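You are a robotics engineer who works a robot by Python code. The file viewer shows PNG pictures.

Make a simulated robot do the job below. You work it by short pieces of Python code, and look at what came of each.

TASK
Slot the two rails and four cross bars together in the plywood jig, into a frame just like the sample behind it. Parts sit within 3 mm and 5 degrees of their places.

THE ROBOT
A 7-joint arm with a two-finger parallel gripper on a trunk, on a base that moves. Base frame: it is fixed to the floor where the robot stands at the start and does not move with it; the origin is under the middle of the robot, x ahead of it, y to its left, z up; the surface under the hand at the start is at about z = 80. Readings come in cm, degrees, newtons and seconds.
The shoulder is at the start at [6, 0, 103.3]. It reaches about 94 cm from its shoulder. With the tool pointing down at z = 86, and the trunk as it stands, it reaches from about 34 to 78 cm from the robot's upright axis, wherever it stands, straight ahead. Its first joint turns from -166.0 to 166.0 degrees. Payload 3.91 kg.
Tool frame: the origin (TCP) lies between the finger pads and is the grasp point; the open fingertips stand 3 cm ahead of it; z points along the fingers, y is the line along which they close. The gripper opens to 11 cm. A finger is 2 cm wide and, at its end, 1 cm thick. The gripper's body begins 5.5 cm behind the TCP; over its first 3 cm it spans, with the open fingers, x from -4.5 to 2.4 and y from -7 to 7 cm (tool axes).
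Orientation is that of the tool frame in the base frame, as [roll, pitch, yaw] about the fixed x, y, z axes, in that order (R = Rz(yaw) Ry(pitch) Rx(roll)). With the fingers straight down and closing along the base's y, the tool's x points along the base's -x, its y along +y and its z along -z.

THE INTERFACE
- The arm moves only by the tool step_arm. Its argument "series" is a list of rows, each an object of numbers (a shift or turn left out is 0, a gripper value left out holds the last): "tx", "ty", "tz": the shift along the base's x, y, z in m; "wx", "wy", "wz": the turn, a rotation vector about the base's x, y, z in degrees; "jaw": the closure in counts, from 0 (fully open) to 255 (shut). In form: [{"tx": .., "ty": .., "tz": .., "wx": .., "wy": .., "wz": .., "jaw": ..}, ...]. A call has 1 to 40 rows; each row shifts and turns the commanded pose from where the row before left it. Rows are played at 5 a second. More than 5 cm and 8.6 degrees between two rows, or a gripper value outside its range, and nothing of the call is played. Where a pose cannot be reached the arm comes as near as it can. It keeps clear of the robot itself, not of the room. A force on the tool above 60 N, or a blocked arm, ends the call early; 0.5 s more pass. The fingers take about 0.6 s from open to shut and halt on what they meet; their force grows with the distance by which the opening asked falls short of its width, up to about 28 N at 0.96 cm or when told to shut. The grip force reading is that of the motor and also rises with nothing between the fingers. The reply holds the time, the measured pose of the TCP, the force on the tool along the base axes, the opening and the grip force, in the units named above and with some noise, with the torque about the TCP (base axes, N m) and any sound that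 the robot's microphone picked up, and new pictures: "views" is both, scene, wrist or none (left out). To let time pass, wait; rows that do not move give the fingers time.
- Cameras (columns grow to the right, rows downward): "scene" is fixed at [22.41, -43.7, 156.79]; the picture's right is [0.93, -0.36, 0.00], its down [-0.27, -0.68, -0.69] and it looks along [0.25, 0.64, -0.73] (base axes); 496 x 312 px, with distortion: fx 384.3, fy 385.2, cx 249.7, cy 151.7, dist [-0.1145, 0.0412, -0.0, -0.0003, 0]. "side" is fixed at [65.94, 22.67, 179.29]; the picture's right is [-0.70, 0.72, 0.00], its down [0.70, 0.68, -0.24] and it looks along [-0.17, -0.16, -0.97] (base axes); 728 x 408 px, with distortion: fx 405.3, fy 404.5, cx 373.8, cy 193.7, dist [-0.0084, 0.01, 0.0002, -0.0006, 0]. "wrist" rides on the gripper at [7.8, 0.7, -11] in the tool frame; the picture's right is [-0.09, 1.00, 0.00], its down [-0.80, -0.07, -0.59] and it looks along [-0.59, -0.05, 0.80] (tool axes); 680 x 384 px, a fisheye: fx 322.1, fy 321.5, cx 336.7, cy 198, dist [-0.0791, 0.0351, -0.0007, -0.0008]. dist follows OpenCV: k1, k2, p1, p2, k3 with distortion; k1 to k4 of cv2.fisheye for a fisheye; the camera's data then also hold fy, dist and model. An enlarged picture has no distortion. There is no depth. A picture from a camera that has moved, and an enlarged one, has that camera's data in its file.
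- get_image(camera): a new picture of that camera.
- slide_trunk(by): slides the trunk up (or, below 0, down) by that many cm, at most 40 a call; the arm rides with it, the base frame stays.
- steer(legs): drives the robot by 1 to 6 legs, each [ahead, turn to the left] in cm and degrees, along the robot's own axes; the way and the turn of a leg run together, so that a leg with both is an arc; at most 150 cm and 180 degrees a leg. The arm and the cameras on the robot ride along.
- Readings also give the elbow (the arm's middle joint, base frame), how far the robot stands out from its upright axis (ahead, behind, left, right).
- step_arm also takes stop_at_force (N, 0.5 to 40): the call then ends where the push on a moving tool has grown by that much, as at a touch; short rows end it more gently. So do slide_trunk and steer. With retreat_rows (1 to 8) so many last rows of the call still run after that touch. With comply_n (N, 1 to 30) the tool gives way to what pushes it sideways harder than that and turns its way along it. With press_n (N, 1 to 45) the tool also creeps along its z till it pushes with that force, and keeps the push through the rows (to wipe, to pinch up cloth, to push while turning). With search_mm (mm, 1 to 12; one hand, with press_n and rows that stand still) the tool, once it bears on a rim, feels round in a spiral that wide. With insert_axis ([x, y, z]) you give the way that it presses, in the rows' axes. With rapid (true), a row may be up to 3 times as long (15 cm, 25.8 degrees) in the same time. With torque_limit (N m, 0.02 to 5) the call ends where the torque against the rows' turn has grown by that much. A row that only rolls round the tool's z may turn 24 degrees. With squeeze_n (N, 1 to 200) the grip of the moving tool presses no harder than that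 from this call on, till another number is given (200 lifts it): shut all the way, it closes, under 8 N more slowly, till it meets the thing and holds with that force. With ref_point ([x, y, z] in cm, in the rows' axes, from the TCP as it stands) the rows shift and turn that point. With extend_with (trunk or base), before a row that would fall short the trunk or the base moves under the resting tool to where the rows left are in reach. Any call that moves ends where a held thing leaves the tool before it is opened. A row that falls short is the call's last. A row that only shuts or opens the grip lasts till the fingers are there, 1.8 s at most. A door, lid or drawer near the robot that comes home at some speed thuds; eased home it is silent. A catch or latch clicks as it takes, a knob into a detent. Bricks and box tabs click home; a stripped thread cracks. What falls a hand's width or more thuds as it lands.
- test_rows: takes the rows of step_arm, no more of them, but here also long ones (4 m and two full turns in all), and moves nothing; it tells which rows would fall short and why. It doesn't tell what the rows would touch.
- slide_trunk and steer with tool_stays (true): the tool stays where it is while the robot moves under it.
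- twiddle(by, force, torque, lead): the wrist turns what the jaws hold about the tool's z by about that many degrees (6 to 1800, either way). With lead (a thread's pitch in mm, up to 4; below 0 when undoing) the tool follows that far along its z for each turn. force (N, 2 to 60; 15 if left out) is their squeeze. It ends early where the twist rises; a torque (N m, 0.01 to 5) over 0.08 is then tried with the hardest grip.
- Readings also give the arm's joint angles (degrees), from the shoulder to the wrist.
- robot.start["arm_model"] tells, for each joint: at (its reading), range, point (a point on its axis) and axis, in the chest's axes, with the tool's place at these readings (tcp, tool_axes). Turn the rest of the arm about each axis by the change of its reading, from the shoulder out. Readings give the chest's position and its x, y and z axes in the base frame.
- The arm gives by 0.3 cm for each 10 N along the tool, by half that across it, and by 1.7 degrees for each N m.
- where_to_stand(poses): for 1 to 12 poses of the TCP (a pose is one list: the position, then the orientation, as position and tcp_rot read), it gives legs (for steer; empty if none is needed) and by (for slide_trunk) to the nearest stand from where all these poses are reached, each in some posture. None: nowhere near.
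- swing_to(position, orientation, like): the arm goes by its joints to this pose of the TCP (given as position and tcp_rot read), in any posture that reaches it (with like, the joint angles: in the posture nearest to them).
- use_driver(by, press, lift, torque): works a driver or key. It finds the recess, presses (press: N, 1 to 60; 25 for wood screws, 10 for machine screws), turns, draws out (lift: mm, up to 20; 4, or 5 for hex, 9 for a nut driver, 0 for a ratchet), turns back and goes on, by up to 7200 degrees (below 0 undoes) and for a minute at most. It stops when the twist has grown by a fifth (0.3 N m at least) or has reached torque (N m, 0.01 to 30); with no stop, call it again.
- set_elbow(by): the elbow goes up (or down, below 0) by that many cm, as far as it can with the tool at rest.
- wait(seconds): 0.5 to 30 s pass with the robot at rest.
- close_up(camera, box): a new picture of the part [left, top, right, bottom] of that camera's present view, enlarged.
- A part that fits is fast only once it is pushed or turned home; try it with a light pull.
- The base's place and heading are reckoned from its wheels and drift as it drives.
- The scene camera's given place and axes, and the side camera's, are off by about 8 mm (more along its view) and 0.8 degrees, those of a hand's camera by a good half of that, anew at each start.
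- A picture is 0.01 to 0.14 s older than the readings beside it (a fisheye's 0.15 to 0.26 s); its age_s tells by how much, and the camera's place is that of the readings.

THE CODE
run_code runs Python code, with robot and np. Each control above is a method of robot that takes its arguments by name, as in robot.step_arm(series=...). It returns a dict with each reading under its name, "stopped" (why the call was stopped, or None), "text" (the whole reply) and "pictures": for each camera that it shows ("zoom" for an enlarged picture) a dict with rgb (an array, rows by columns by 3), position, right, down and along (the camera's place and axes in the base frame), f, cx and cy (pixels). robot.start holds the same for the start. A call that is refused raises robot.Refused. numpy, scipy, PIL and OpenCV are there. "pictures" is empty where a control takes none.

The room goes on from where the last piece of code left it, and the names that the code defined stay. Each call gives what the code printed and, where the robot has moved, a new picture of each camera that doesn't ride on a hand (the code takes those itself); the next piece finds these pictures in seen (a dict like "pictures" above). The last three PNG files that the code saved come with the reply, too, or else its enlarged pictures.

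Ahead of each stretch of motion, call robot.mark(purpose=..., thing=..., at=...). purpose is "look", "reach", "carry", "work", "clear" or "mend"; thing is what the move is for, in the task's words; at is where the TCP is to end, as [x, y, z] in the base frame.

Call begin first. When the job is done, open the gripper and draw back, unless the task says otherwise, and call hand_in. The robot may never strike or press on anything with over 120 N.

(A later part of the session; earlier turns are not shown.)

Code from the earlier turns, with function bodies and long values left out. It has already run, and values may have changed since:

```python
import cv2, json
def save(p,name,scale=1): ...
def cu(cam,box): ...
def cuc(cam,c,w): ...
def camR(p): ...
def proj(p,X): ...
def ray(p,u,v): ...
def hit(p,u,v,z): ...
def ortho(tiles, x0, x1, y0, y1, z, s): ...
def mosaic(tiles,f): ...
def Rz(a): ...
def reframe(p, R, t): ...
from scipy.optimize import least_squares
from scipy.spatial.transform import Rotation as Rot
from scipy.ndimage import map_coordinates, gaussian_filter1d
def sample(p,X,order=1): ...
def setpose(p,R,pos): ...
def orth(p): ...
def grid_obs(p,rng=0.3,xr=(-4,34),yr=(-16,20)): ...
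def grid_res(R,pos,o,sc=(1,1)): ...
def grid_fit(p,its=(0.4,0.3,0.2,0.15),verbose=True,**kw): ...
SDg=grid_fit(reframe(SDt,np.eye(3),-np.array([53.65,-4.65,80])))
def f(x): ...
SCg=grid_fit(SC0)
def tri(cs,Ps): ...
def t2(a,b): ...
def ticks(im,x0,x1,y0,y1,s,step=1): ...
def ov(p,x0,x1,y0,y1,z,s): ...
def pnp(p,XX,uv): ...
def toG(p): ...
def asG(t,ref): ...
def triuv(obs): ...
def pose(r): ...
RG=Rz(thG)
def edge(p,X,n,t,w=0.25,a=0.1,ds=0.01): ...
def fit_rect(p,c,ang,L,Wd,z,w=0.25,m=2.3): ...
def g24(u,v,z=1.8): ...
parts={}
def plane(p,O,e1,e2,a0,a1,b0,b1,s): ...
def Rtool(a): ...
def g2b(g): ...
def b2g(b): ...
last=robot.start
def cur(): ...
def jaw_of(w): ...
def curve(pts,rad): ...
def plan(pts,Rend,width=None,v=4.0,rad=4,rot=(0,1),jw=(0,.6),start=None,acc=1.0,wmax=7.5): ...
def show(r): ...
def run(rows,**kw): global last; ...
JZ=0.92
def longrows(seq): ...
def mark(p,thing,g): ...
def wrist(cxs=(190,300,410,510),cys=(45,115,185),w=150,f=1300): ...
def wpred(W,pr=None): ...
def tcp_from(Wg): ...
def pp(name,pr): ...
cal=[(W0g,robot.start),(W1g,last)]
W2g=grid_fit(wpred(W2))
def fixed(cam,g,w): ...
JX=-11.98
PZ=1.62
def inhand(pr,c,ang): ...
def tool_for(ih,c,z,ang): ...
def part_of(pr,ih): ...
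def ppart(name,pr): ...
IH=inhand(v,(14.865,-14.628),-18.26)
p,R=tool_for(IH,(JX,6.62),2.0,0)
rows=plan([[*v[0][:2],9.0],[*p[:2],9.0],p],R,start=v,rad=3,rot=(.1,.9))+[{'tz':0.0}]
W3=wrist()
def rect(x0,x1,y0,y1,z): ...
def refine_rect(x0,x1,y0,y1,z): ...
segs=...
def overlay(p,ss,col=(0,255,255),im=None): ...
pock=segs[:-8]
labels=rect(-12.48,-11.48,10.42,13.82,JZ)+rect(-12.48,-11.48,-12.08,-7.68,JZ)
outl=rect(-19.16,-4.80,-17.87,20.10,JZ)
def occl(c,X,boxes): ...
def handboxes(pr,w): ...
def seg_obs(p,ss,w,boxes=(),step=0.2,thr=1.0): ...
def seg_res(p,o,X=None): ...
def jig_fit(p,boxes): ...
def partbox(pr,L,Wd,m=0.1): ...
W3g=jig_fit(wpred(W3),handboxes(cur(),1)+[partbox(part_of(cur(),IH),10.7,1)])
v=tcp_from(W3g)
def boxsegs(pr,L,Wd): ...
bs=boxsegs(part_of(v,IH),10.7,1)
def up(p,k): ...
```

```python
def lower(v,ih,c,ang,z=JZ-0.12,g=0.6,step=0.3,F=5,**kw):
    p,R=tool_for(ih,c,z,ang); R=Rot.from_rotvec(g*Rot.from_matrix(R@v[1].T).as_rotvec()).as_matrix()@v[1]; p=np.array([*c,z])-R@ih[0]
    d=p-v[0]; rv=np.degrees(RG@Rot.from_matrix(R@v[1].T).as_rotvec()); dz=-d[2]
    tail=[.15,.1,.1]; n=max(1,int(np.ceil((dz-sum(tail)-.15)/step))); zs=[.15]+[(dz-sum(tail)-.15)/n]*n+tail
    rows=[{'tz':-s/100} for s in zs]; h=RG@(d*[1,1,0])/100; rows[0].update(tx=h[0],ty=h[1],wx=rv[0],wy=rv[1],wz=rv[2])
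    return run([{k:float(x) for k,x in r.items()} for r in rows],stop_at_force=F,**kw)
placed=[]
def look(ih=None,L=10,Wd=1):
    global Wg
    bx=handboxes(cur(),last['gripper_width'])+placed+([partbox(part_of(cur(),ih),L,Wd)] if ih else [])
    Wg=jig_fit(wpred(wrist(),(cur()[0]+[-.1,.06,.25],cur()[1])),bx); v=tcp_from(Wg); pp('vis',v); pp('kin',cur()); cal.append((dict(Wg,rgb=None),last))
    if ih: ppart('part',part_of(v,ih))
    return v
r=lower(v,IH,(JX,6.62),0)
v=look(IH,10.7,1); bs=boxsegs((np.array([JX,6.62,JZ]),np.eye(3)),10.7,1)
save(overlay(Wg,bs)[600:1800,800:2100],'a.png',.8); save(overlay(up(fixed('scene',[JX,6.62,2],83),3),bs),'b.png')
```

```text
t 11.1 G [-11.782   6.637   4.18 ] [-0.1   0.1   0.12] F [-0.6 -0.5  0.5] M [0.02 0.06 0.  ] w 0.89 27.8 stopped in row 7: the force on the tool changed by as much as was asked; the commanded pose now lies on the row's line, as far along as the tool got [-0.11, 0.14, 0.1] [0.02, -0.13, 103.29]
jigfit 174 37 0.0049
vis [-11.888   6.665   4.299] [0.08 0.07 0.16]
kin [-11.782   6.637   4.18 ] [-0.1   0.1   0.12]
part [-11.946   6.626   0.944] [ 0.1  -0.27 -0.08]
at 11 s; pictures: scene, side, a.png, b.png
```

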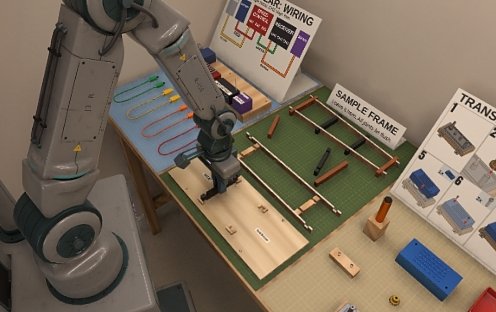

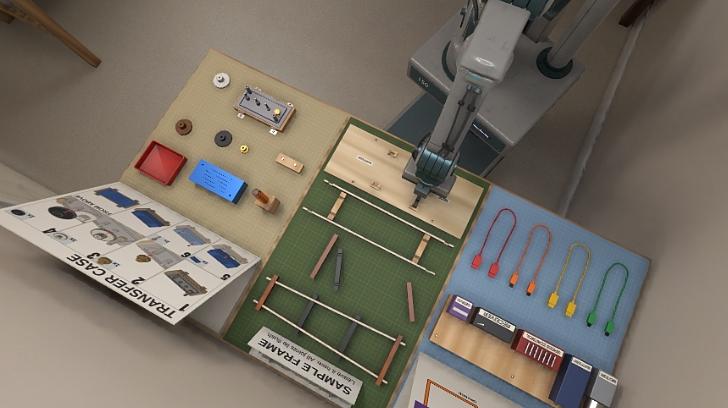

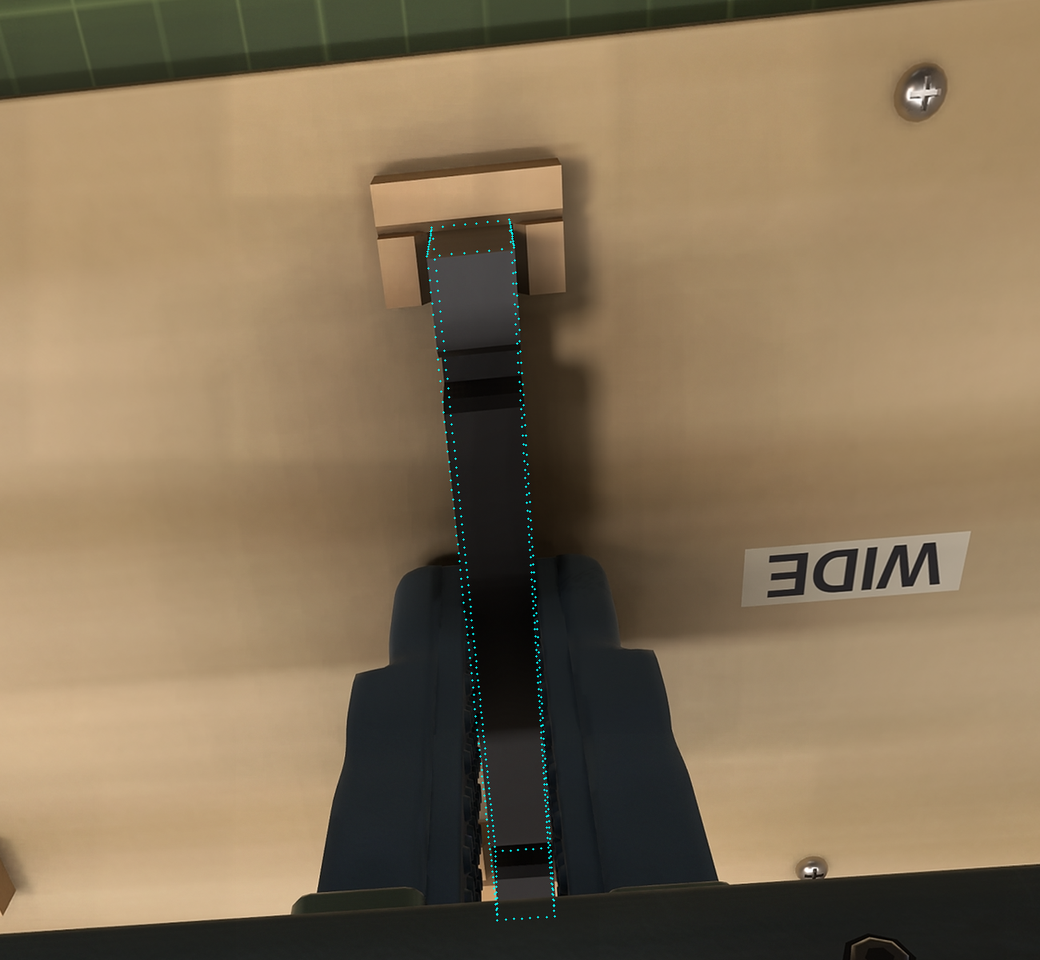

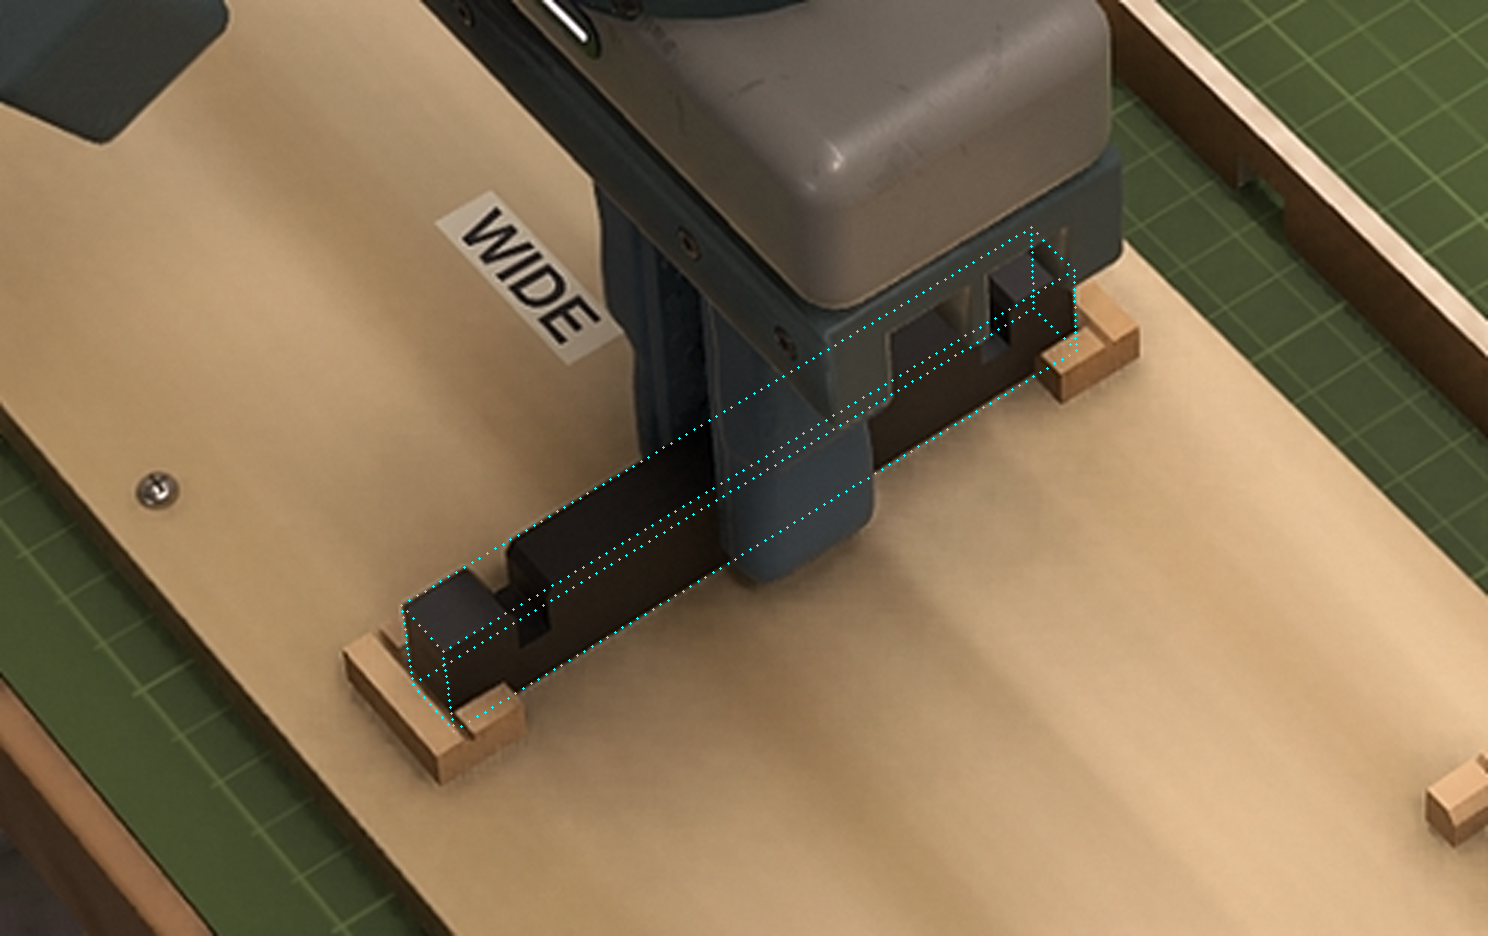

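```python
placed.append(partbox((np.array([JX,6.62,JZ]),np.eye(3)),10.7,1))
mark('clear','long black cross bar',v[0]); run([{'jaw':jaw_of(2.8)}])
q=parts['blackS']; g=[*q['c'][:2],3.52]; mark('reach','short black cross bar',g)
r=run(plan([[*v[0][:2],9.5],[*g[:2],9.5],g],Rtool(q['ang']+.24),start=v,rad=3,rot=(.1,.85)))
def lookmat():
    global Wg
    Wg=grid_fit(wpred(wrist(),(cur()[0]+[-.07,.08,.1],cur()[1]))); v=tcp_from(Wg); pp('vis',v); pp('kin',cur()); cal.append((dict(Wg,rgb=None),last)); return v
v=lookmat(); e=inhand(v,q['c'],q['ang']); print(e[0])
if r['stopped'] is None and np.abs(e[0][:2]).max()<.25 and 3.1<e[0][2]<3.7:
    run([{'jaw':255}]); v=lookmat(); fr=fit_rect(Wg,q['c'],q['ang'],q['L'],1,1.8); print(fr); IH=inhand(v,fr['c'],fr['ang']); print(IH)
    bs=boxsegs(part_of(v,IH),9.71,1); save(overlay(Wg,bs)[600:1800,800:2100],'a.png',.8)
```

```text
t 11.6 G [-11.777   6.656   4.17 ] [-0.1   0.1   0.12] F [-0.3  0.7 -0.9] M [-0.01  0.01  0.01] w 2.8 0.0 None [-0.11, 0.14, 0.1] [0.01, -0.13, 103.29]
t 14.8 G [15.205 -2.567  3.31 ] [-0.3   0.   22.42] F [-0.5 -0.5  0.4] M [ 0.02 -0.01  0.  ] w 2.8 0.1 None [-0.11, 0.14, 0.1] [0.02, -0.13, 103.29]
683 mad 0.0075 [ 7.88 -5.34 14.87]
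vis [15.219 -2.606  3.487] [-0.27  0.08 22.31]
kin [15.205 -2.567  3.31 ] [-0.3   0.   22.42]
[ 0.04545832 -0.00794919  3.48692281]
t 15.4 G [15.246 -2.569  3.46 ] [-0.3   0.   22.42] F [1.  0.4 0.2] M [ 0.01  0.01 -0.02] w 0.87 27.5 None [-0.11, 0.14, 0.1] [0.02, -0.13, 103.29]
714 mad 0.0077 [ 7.78 -5.3  14.88]
vis [15.133 -2.569  3.499] [-0.3   0.06 22.31]
kin [15.246 -2.569  3.46 ] [-0.3   0.   22.42]
{'c': array([15.247, -2.638,  1.8  ]), 'ang': np.float64(20.44), 'L': np.float64(9.849), 'W': np.float64(1.034)}
(array([-0.08262293, -0.08902864,  3.49986397]), array([[-9.99465535e-01, -3.26746597e-02,  1.00499045e-03],
       [-3.26794353e-02,  9.99452496e-01, -5.17329813e-03],
       [-8.35404456e-04, -5.20337571e-03, -9.99986113e-01]]))
at 15 s; pictures: scene, side, a.png
```

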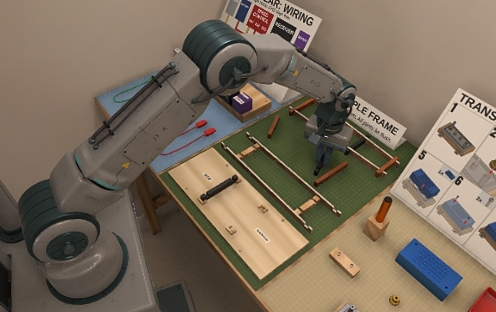

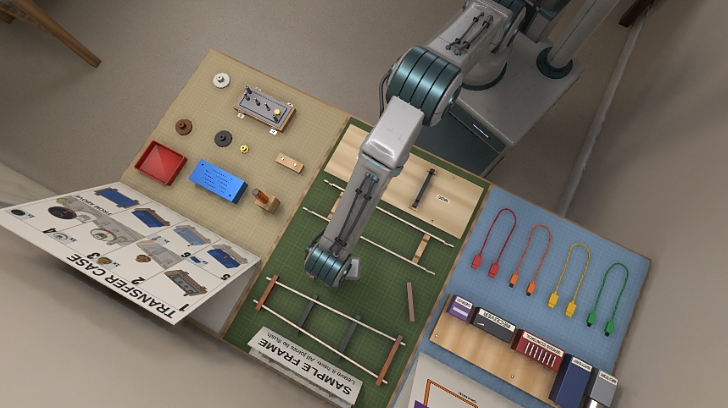

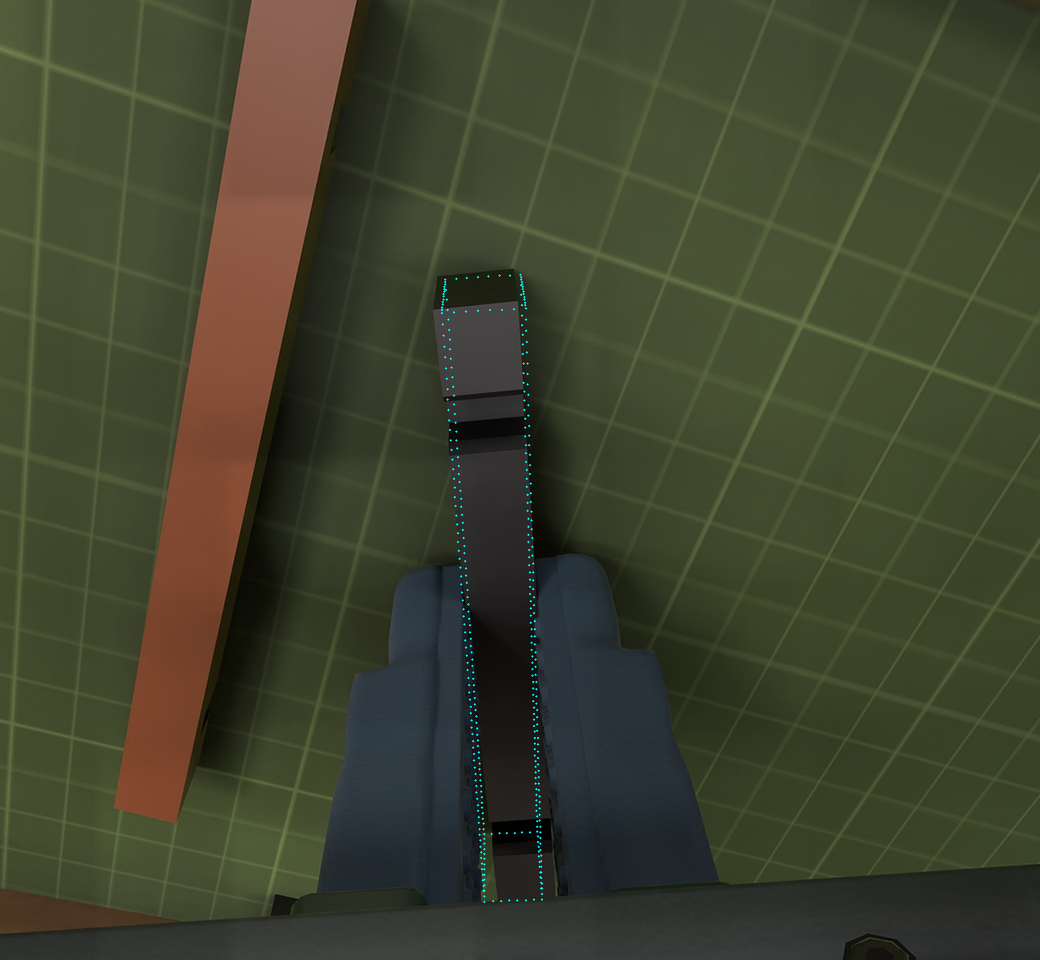

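```python
def model(kind,L):
    A=lambda *a:np.array(a,float); ss=[]
    if kind=='rail':
        W=.4; spans=[(-17.8,-16.7),(-15.3,-8),(-8,0),(0,8),(8,15.3),(16.7,17.8)]
    elif kind=='black':
        W=1; n=L/2-1.4; spans=[(-L/2,-n-.4),(-n+.4,n-.4),(n+.4,L/2)]
    else: W=1; spans=[(-L/2,0),(0,L/2)]
    for a,b in spans:
        for s in(1,-1): ss.append((A(a,s*W/2,1.8),A(b,s*W/2,1.8)))
    for s in(1,-1): ss+= [(A(s*L/2,-W/2,1.8),A(s*L/2,W/2,1.8))]*2
    return ss
def fit_part(cams,pr,ss,boxes,dof=(0,1,5),ws=(.15,.08,.04)):
    p,R=pr; dof=list(dof)
    for w in ws:
        sg=[(p+R@a,p+R@b) for a,b in ss]; os_=[seg_obs(c,sg,w,boxes,thr=2) for c in cams]
        def tf(x):
            y=np.zeros(6); y[dof]=x; return y[:3],Rot.from_rotvec(y[3:]).as_matrix()
        def f(x):
            t,Q=tf(x); return np.concatenate([seg_res(c,o,(o[:,:3]-p)@Q.T+p+t) for c,o in zip(cams,os_)]+[x*.02])
        s=least_squares(f,np.zeros(len(dof)),loss='cauchy',f_scale=w/4); t,Q=tf(s.x); p=p+t; R=Q@R
    print('partfit',[len(o) for o in os_],np.median(abs(s.fun)).round(4)); return p,R
pr=fit_part([Wg],(q['c']*[1,1,0],Rz(np.radians(22.07))),model('black',9.71),handboxes(v,.6)); ppart('part',pr)
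sc=fixed('scene',q['c'],83)
pr=fit_part([Wg,sc],pr,model('black',9.71),handboxes(v,.6)); ppart('part',pr)
def rel(v,pr): return v[1].T@(pr[0]-v[0]),v[1].T@pr[1]
IH=rel(v,pr); print(IH)
bs=boxsegs(pr,9.71,1); save(overlay(Wg,bs)[600:1800,800:2100],'a.png',.8); save(overlay(up(sc,3),bs),'b.png')
```

```text
partfit [32] 0.0038
part [15.159 -2.596  0.   ] [ 0.   0.  22.4]
partfit [30, 29] 0.0056
part [15.163 -2.598  0.   ] [ 0.    0.   22.41]
(array([-0.02016058, -0.01969489,  3.49956805]), array([[-0.99999795,  0.00175628,  0.00100499],
       [ 0.00175106,  0.99998509, -0.0051733 ],
       [-0.00101406, -0.00517153, -0.99998611]]))
at 15 s; pictures: a.png, b.png
```

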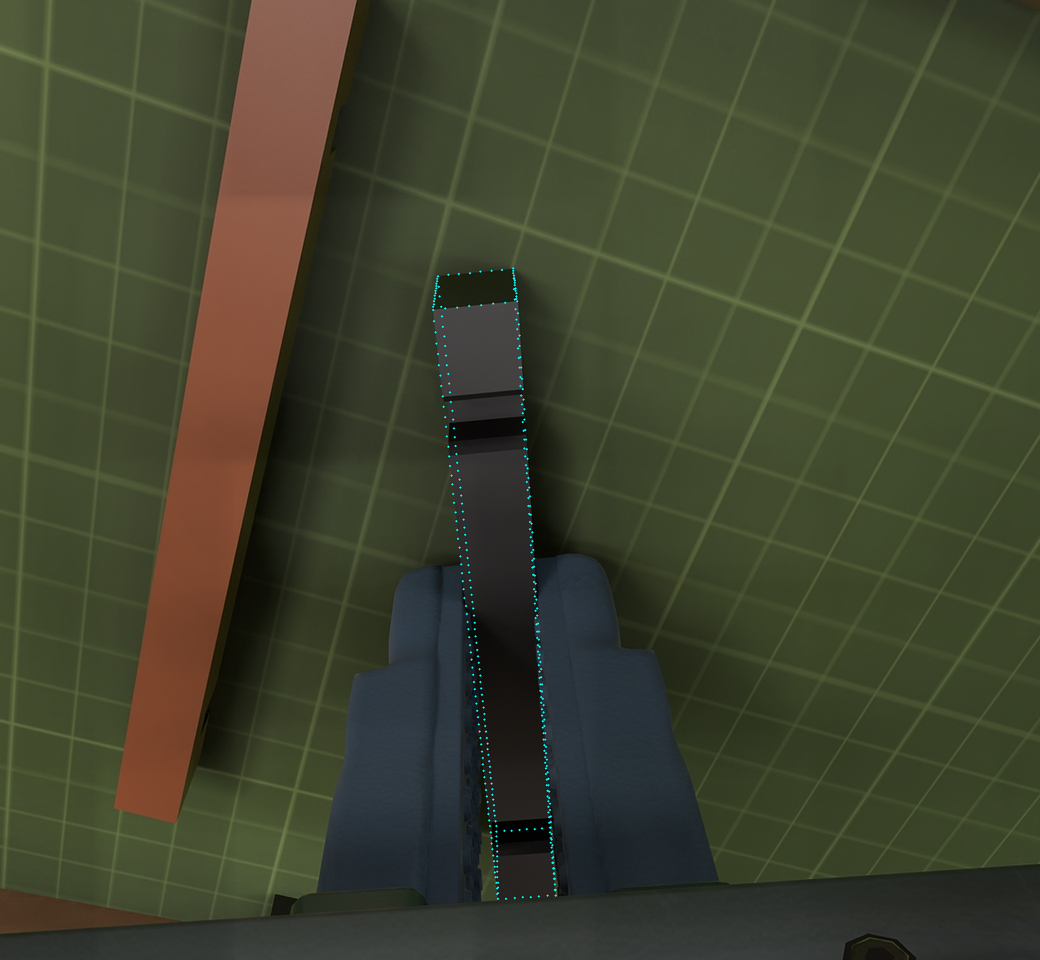

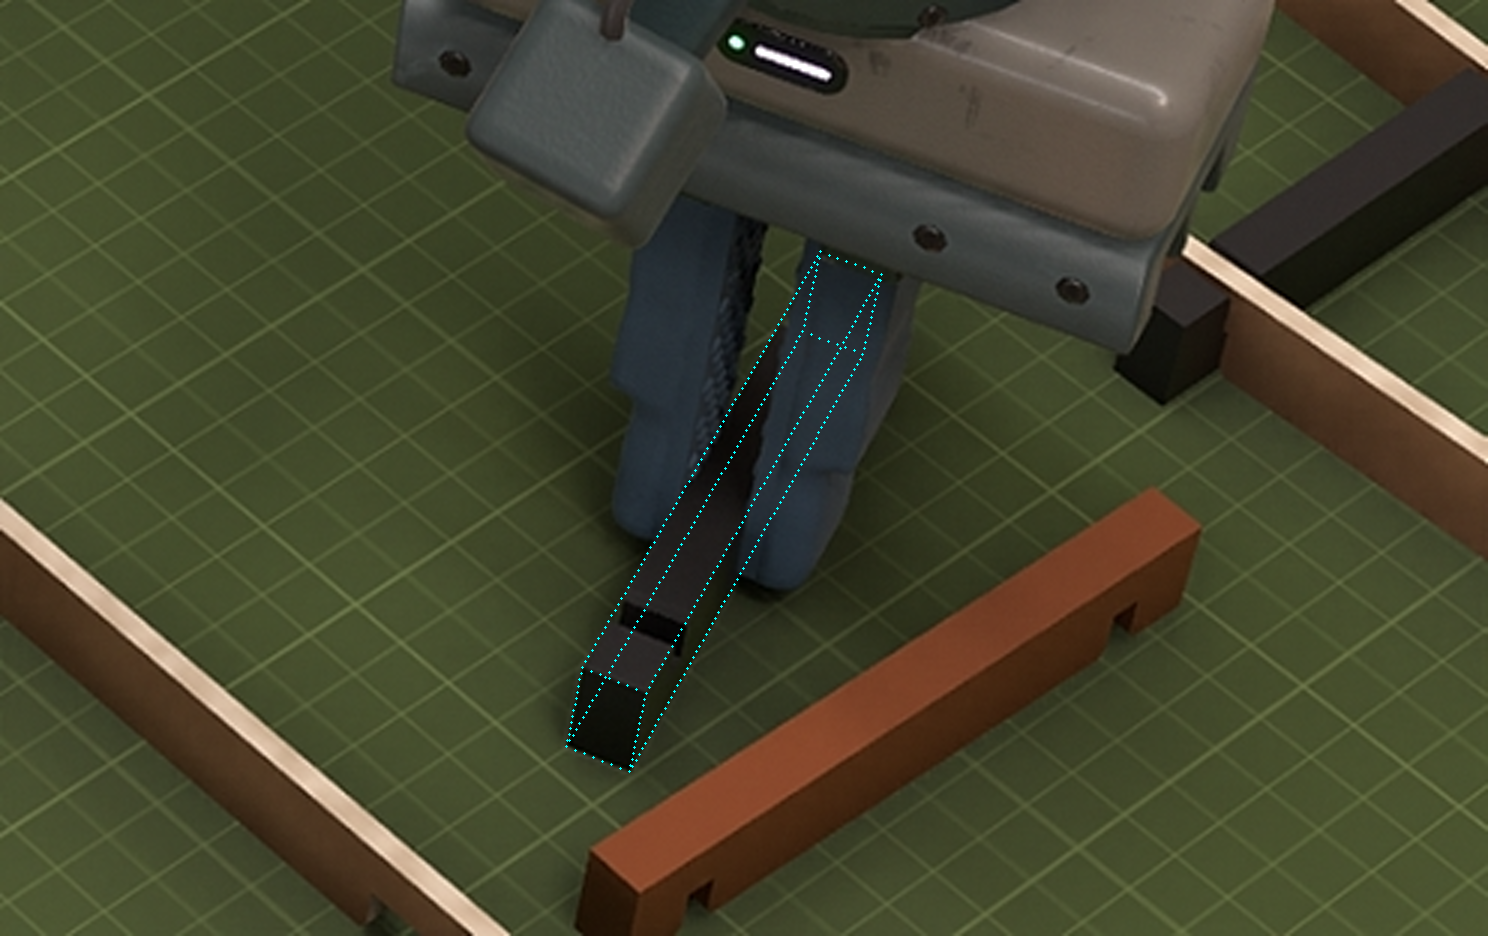

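```python
p,R=tool_for(IH,(JX,-4.38),1.95,0)
mark('carry','short black cross bar',tool_for(IH,(JX,-4.38),JZ,0)[0])
r=run(plan([[*v[0][:2],9.0],[*p[:2],9.0],p],R,start=v,rad=3,rot=(.1,.9))+[{'tz':0.0}])
v=look(IH,9.71,1); pr=part_of(v,IH); sc=fixed('scene',[JX,-4.38,2],83); sd=fixed('side',[JX,-4.38,2],122)
ppart('refit',fit_part([Wg,sc,sd],pr,model('black',9.71),handboxes(v,.6),dof=(0,1,2,4,5),ws=(.08,.04)))
bs=boxsegs(pr,9.71,1); save(overlay(Wg,bs+pock+labels)[600:1800,600:2600],'a.png',.7); save(overlay(up(sc,3),bs),'b.png')
```

```text
t 18.5 G [-11.956  -4.418   5.42 ] [-0.1   0.4  -0.18] F [ 0.4 -1.   0.4] M [0.   0.01 0.01] w 0.87 28.4 None [-0.11, 0.14, 0.1] [0.03, -0.14, 103.29]
jigfit 192 61 0.0051
vis [-11.981  -4.319   5.505] [-0.24  0.34 -0.22]
kin [-11.956  -4.418   5.42 ] [-0.1   0.4  -0.18]
part [-11.982  -4.354   2.006] [ 0.05  0.28 -0.12]
partfit [32, 32, 20] 0.0055
refit [-11.896  -4.387   1.927] [ 0.06 -1.18 -0.6 ]
at 18 s; pictures: scene, side, a.png, b.png
```

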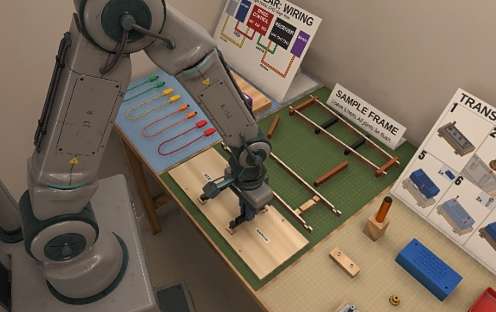

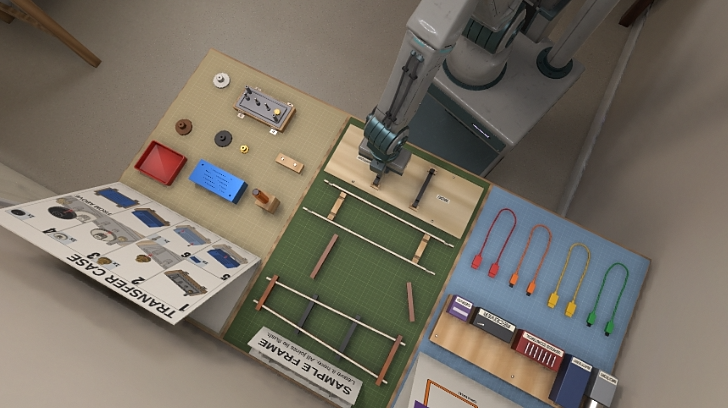

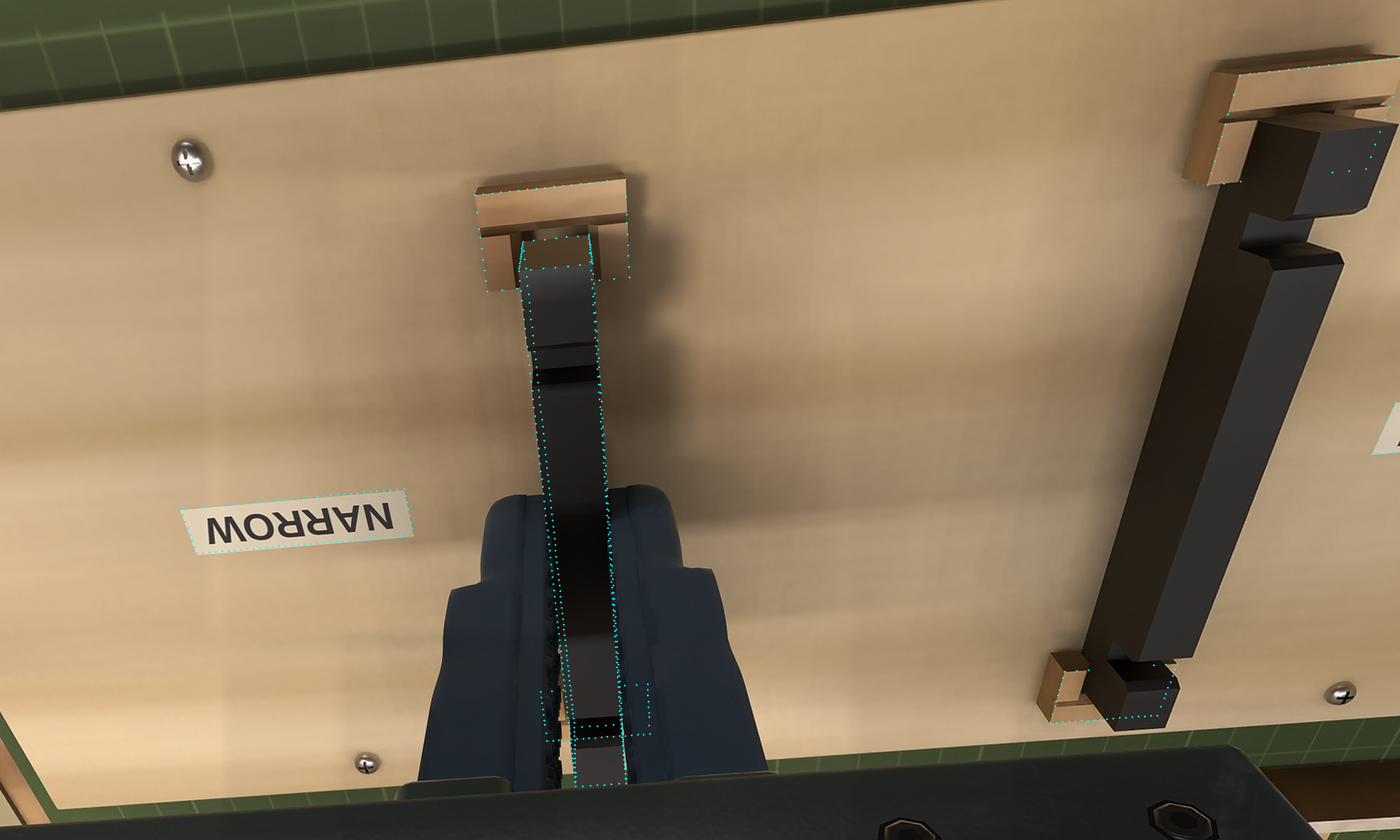

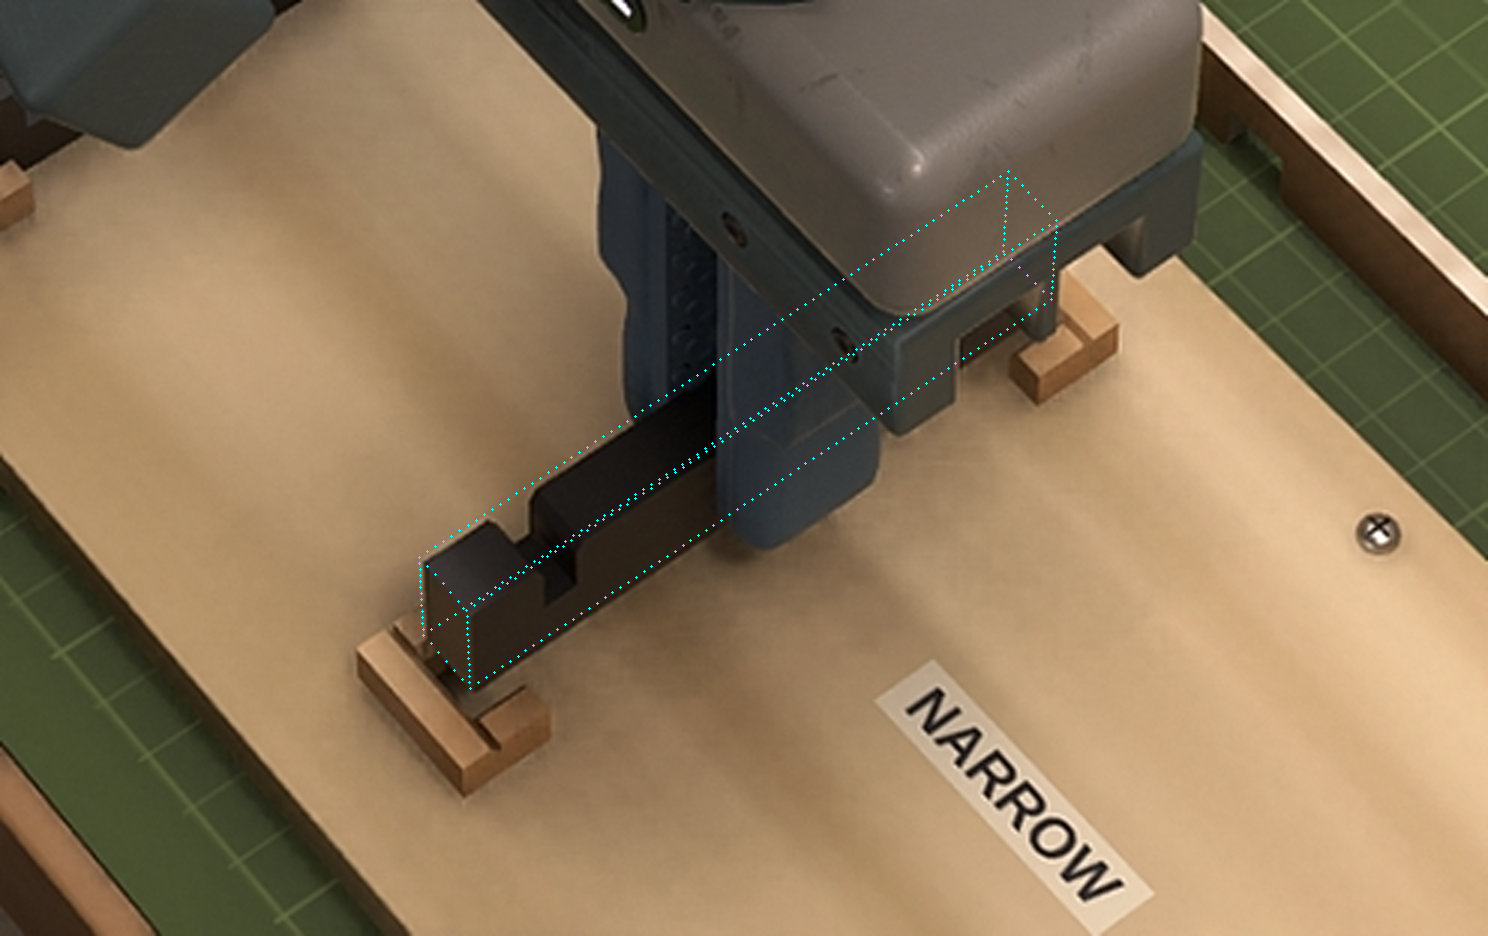

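```python
r=lower(v,IH,(JX-.01,-4.37),0,g=.5)
v=look(IH,9.71,1); bs=boxsegs((np.array([JX,-4.38,JZ]),np.eye(3)),9.71,1)
save(overlay(Wg,bs)[600:1800,800:2100],'a.png',.6); save(overlay(up(fixed('scene',[JX,-4.38,2],83),2.5),bs),'b.png')
```

```text
t 20.0 G [-11.969  -4.393   4.32 ] [-0.3   0.   -0.08] F [1.2 0.4 2.5] M [-0.02  0.13 -0.01] w 0.87 27.9 None [-0.11, 0.14, 0.1] [-0.0, -0.13, 103.3]
jigfit 182 49 0.0062
vis [-11.954  -4.357   4.427] [-0.47 -0.03 -0.07]
kin [-11.969  -4.393   4.32 ] [-0.3   0.   -0.08]
part [-11.933  -4.405   0.928] [-0.18 -0.08  0.03]
at 20 s; pictures: scene, side, a.png, b.png
```

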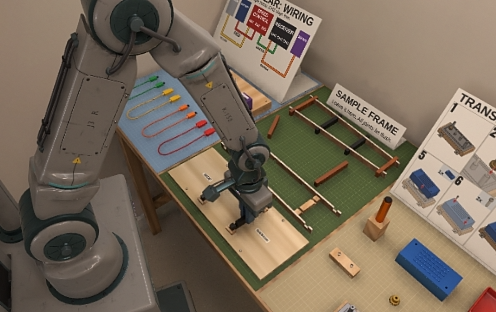

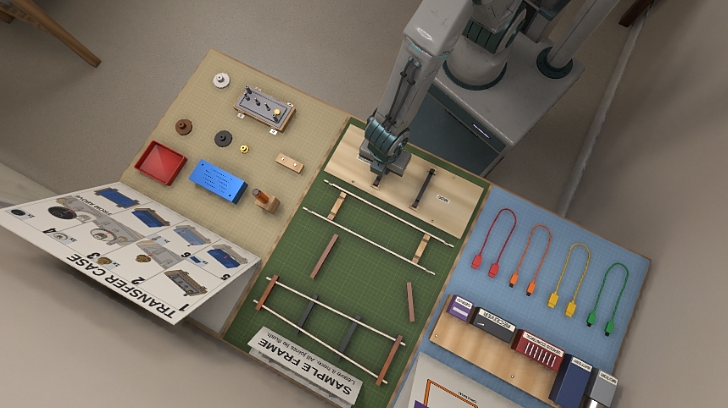

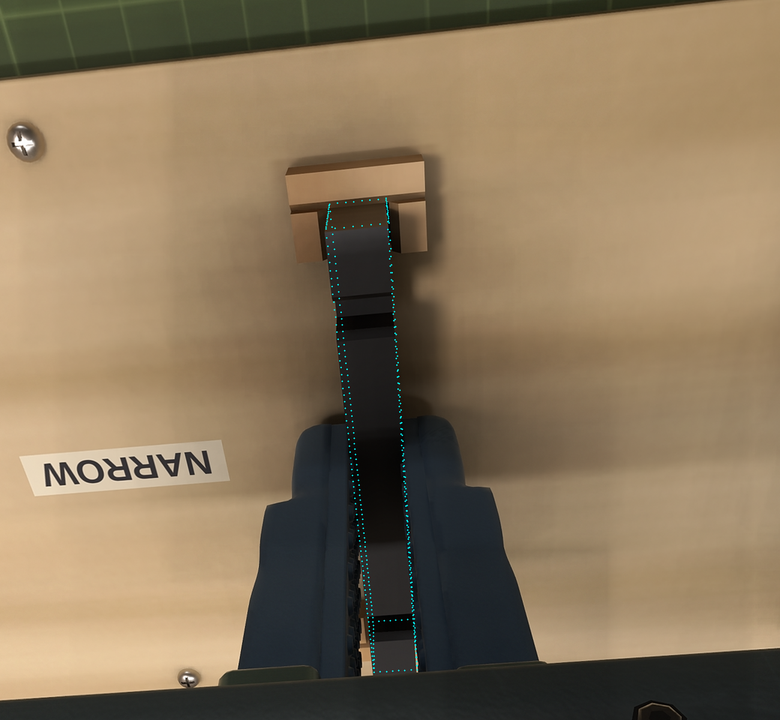

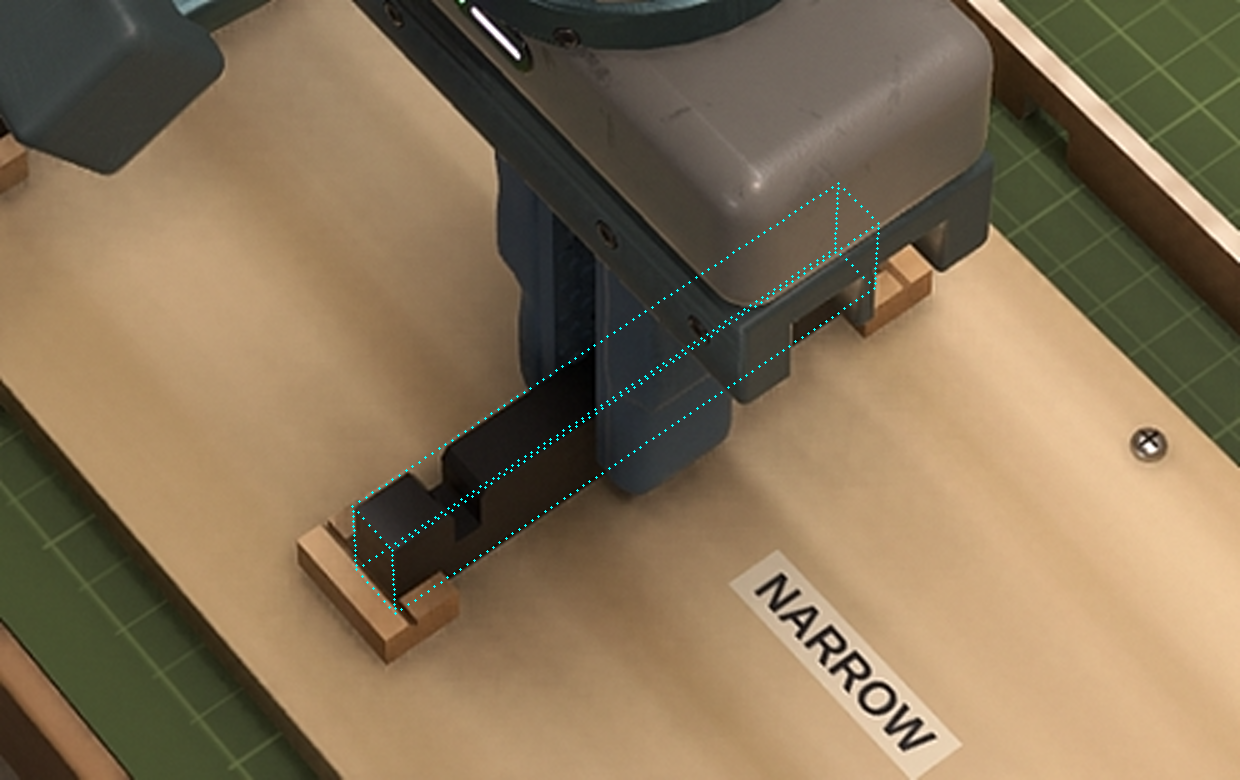

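```python
placed.append(partbox((np.array([JX,-4.38,JZ]),np.eye(3)),9.71,1))
mark('clear','short black cross bar',v[0]); run([{'jaw':jaw_of(2.1)}])
q=parts['railN']; g=[*q['c'][:2],3.4]; mark('reach','near rail',g)
rows=plan([[*v[0][:2],9.5],[*g[:2],9.5],[*g[:2],5.6]],Rtool(q['ang']),start=v,rad=3,rot=(.15,.95),wmax=8.2); print(len(rows))
r=run(rows+[{'tz':0.0}])
v=lookmat(); e=inhand(v,q['c'],q['ang']); print(e[0])
bs=boxsegs((q['c']*[1,1,0],Rz(np.radians(q['ang']))),35.6,.4); save(overlay(Wg,bs+pock+labels+outl),'a.png',.5)
```

```text
t 20.6 G [-11.828  -4.445   4.2  ] [-0.3   0.2  -0.08] F [-0.8  0.4  0.3] M [-0.02 -0.02  0.01] w 2.11 0.0 None [-0.11, 0.14, 0.1] [0.01, -0.13, 103.29]
18
t 24.6 G [-2.264  1.621  5.32 ] [  0.    -0.1  -90.28] F [-0.  -0.1 -0.2] M [-0.01  0.04 -0.01] w 2.11 0.1 None [-0.11, 0.14, 0.1] [0.03, -0.11, 103.3]
573 mad 0.007 [-2.04  9.47 16.77]
vis [-2.309  1.6    5.415] [-5.000e-02 -1.300e-01 -9.041e+01]
kin [-2.264  1.621  5.32 ] [  0.    -0.1  -90.28]
[-0.07033898 -0.04163707  5.41557917]
at 25 s; pictures: scene, side, a.png
```

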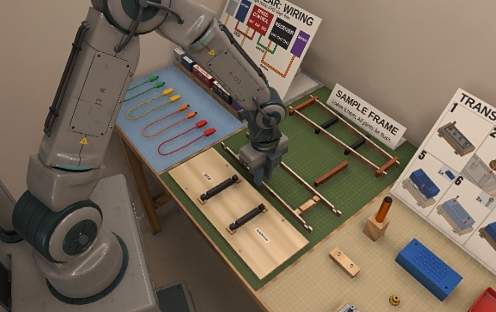

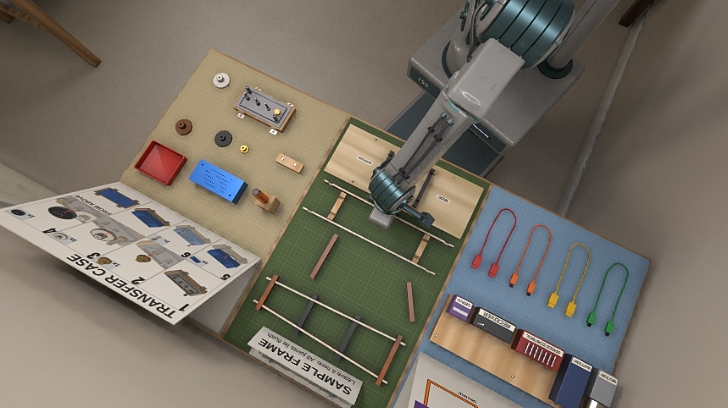

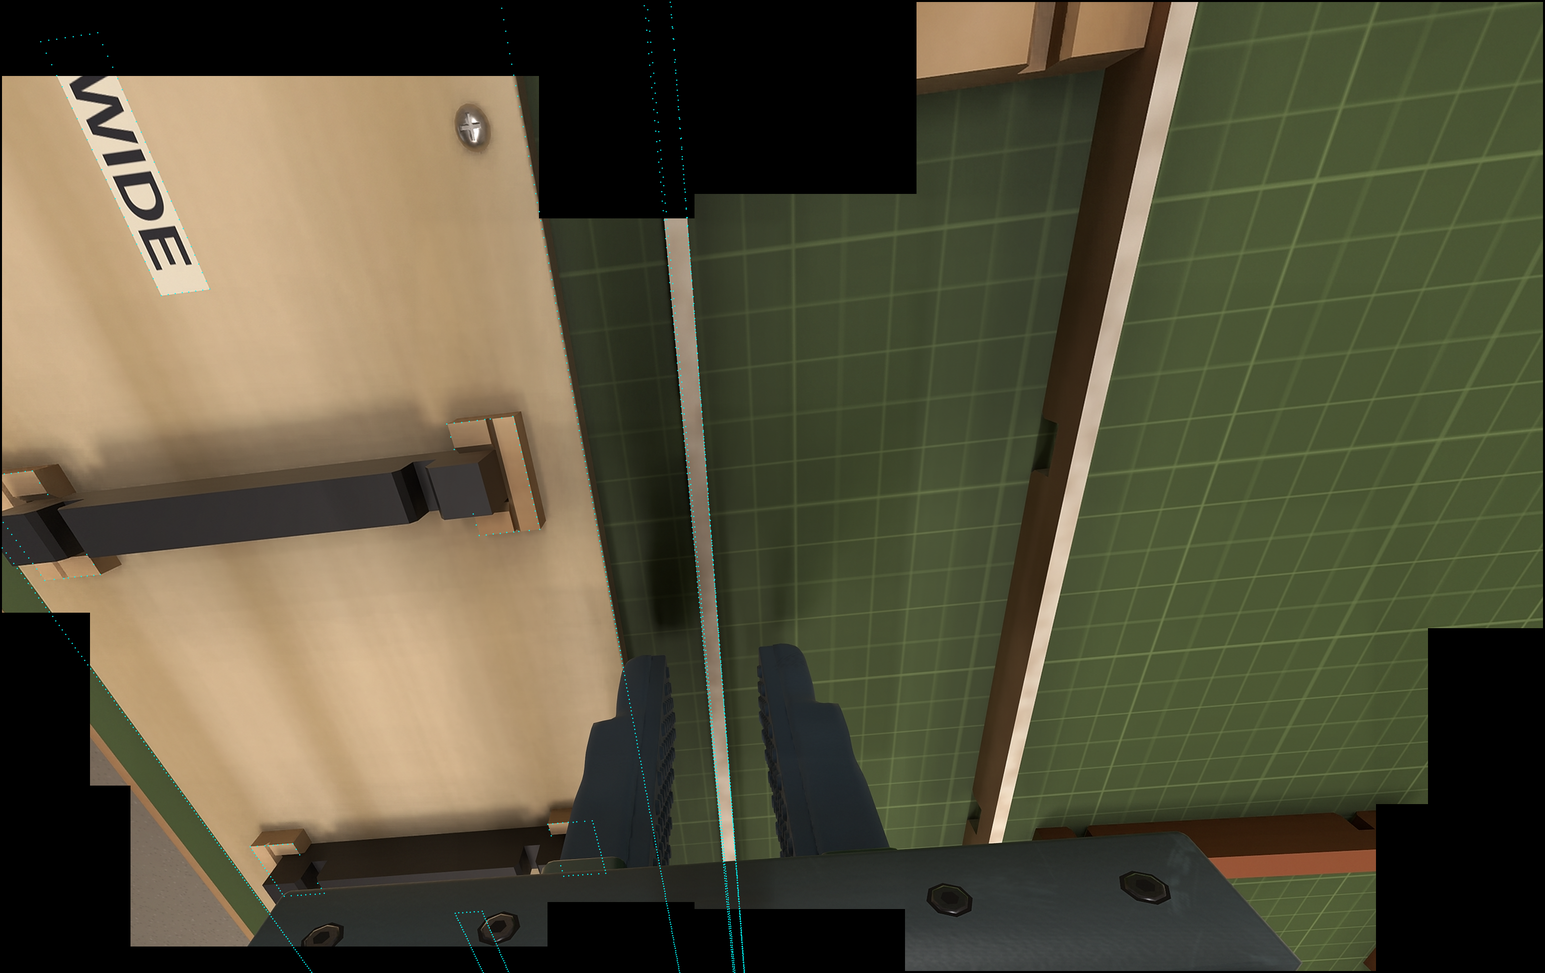

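```python
r=run(plan([g],v[1],start=v)+[{'tz':0.0},{'jaw':255}])
def railcams(pr):
    return [fixed(c,pr[0]+pr[1]@[s,0,1.8],w) for s in(-12,12) for c,w in(('side',122),('scene',83))]
pr0=(q['c']*[1,1,0],Rz(np.radians(q['ang']))); cs=railcams(pr0)
v=lookmat(); cs=railcams(pr0)
pr=fit_part([Wg]+cs,pr0,model('rail',35.6),handboxes(v,.2)); ppart('3dof',pr)
pr5=fit_part([Wg]+cs,pr,model('rail',35.6),handboxes(v,.2),dof=(0,1,2,3,5)); ppart('5dof',pr5)
IH=rel(v,pr); print(IH)
def sheet(cs,ss,name):
    ims=[cv2.resize(overlay(up(c,2),ss),(900,int(900*c['rgb'].shape[0]/c['rgb'].shape[1])),interpolation=cv2.INTER_AREA) for c in cs]
    save(np.hstack([np.vstack(ims[:2]),np.vstack(ims[2:4])]) if len(ims)==4 else np.vstack(ims),name)
sheet(cs,boxsegs(pr,35.6,.4)[4:],'a.png')
```

```text
t 26.0 G [-2.289  1.326  3.33 ] [  0.3    0.2  -90.38] F [ 1.  -0.8  0.3] M [-0.03  0.03  0.01] w 0.3 28.4 None [-0.11, 0.14, 0.1] [0.02, -0.11, 103.3]
444 mad 0.0066 [-2.13  9.22 14.83]
vis [-2.331  1.414  3.426] [  0.24   0.22 -90.33]
kin [-2.289  1.326  3.33 ] [  0.3    0.2  -90.38]
partfit [45, 100, 40, 81, 99] 0.0076
3dof [-2.355  1.494  0.   ] [  0.     0.   -90.44]
partfit [45, 99, 40, 81, 99] 0.0049
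5dof [-2.353  1.5    0.041] [ -0.     0.12 -90.46]
(array([ 0.06725806, -0.03953884,  3.42577242]), array([[-0.99999065, -0.00192294,  0.00387301],
       [-0.00190689,  0.99998959,  0.00414455],
       [-0.00388094,  0.00413712, -0.99998391]]))
at 26 s; pictures: scene, side, a.png
```

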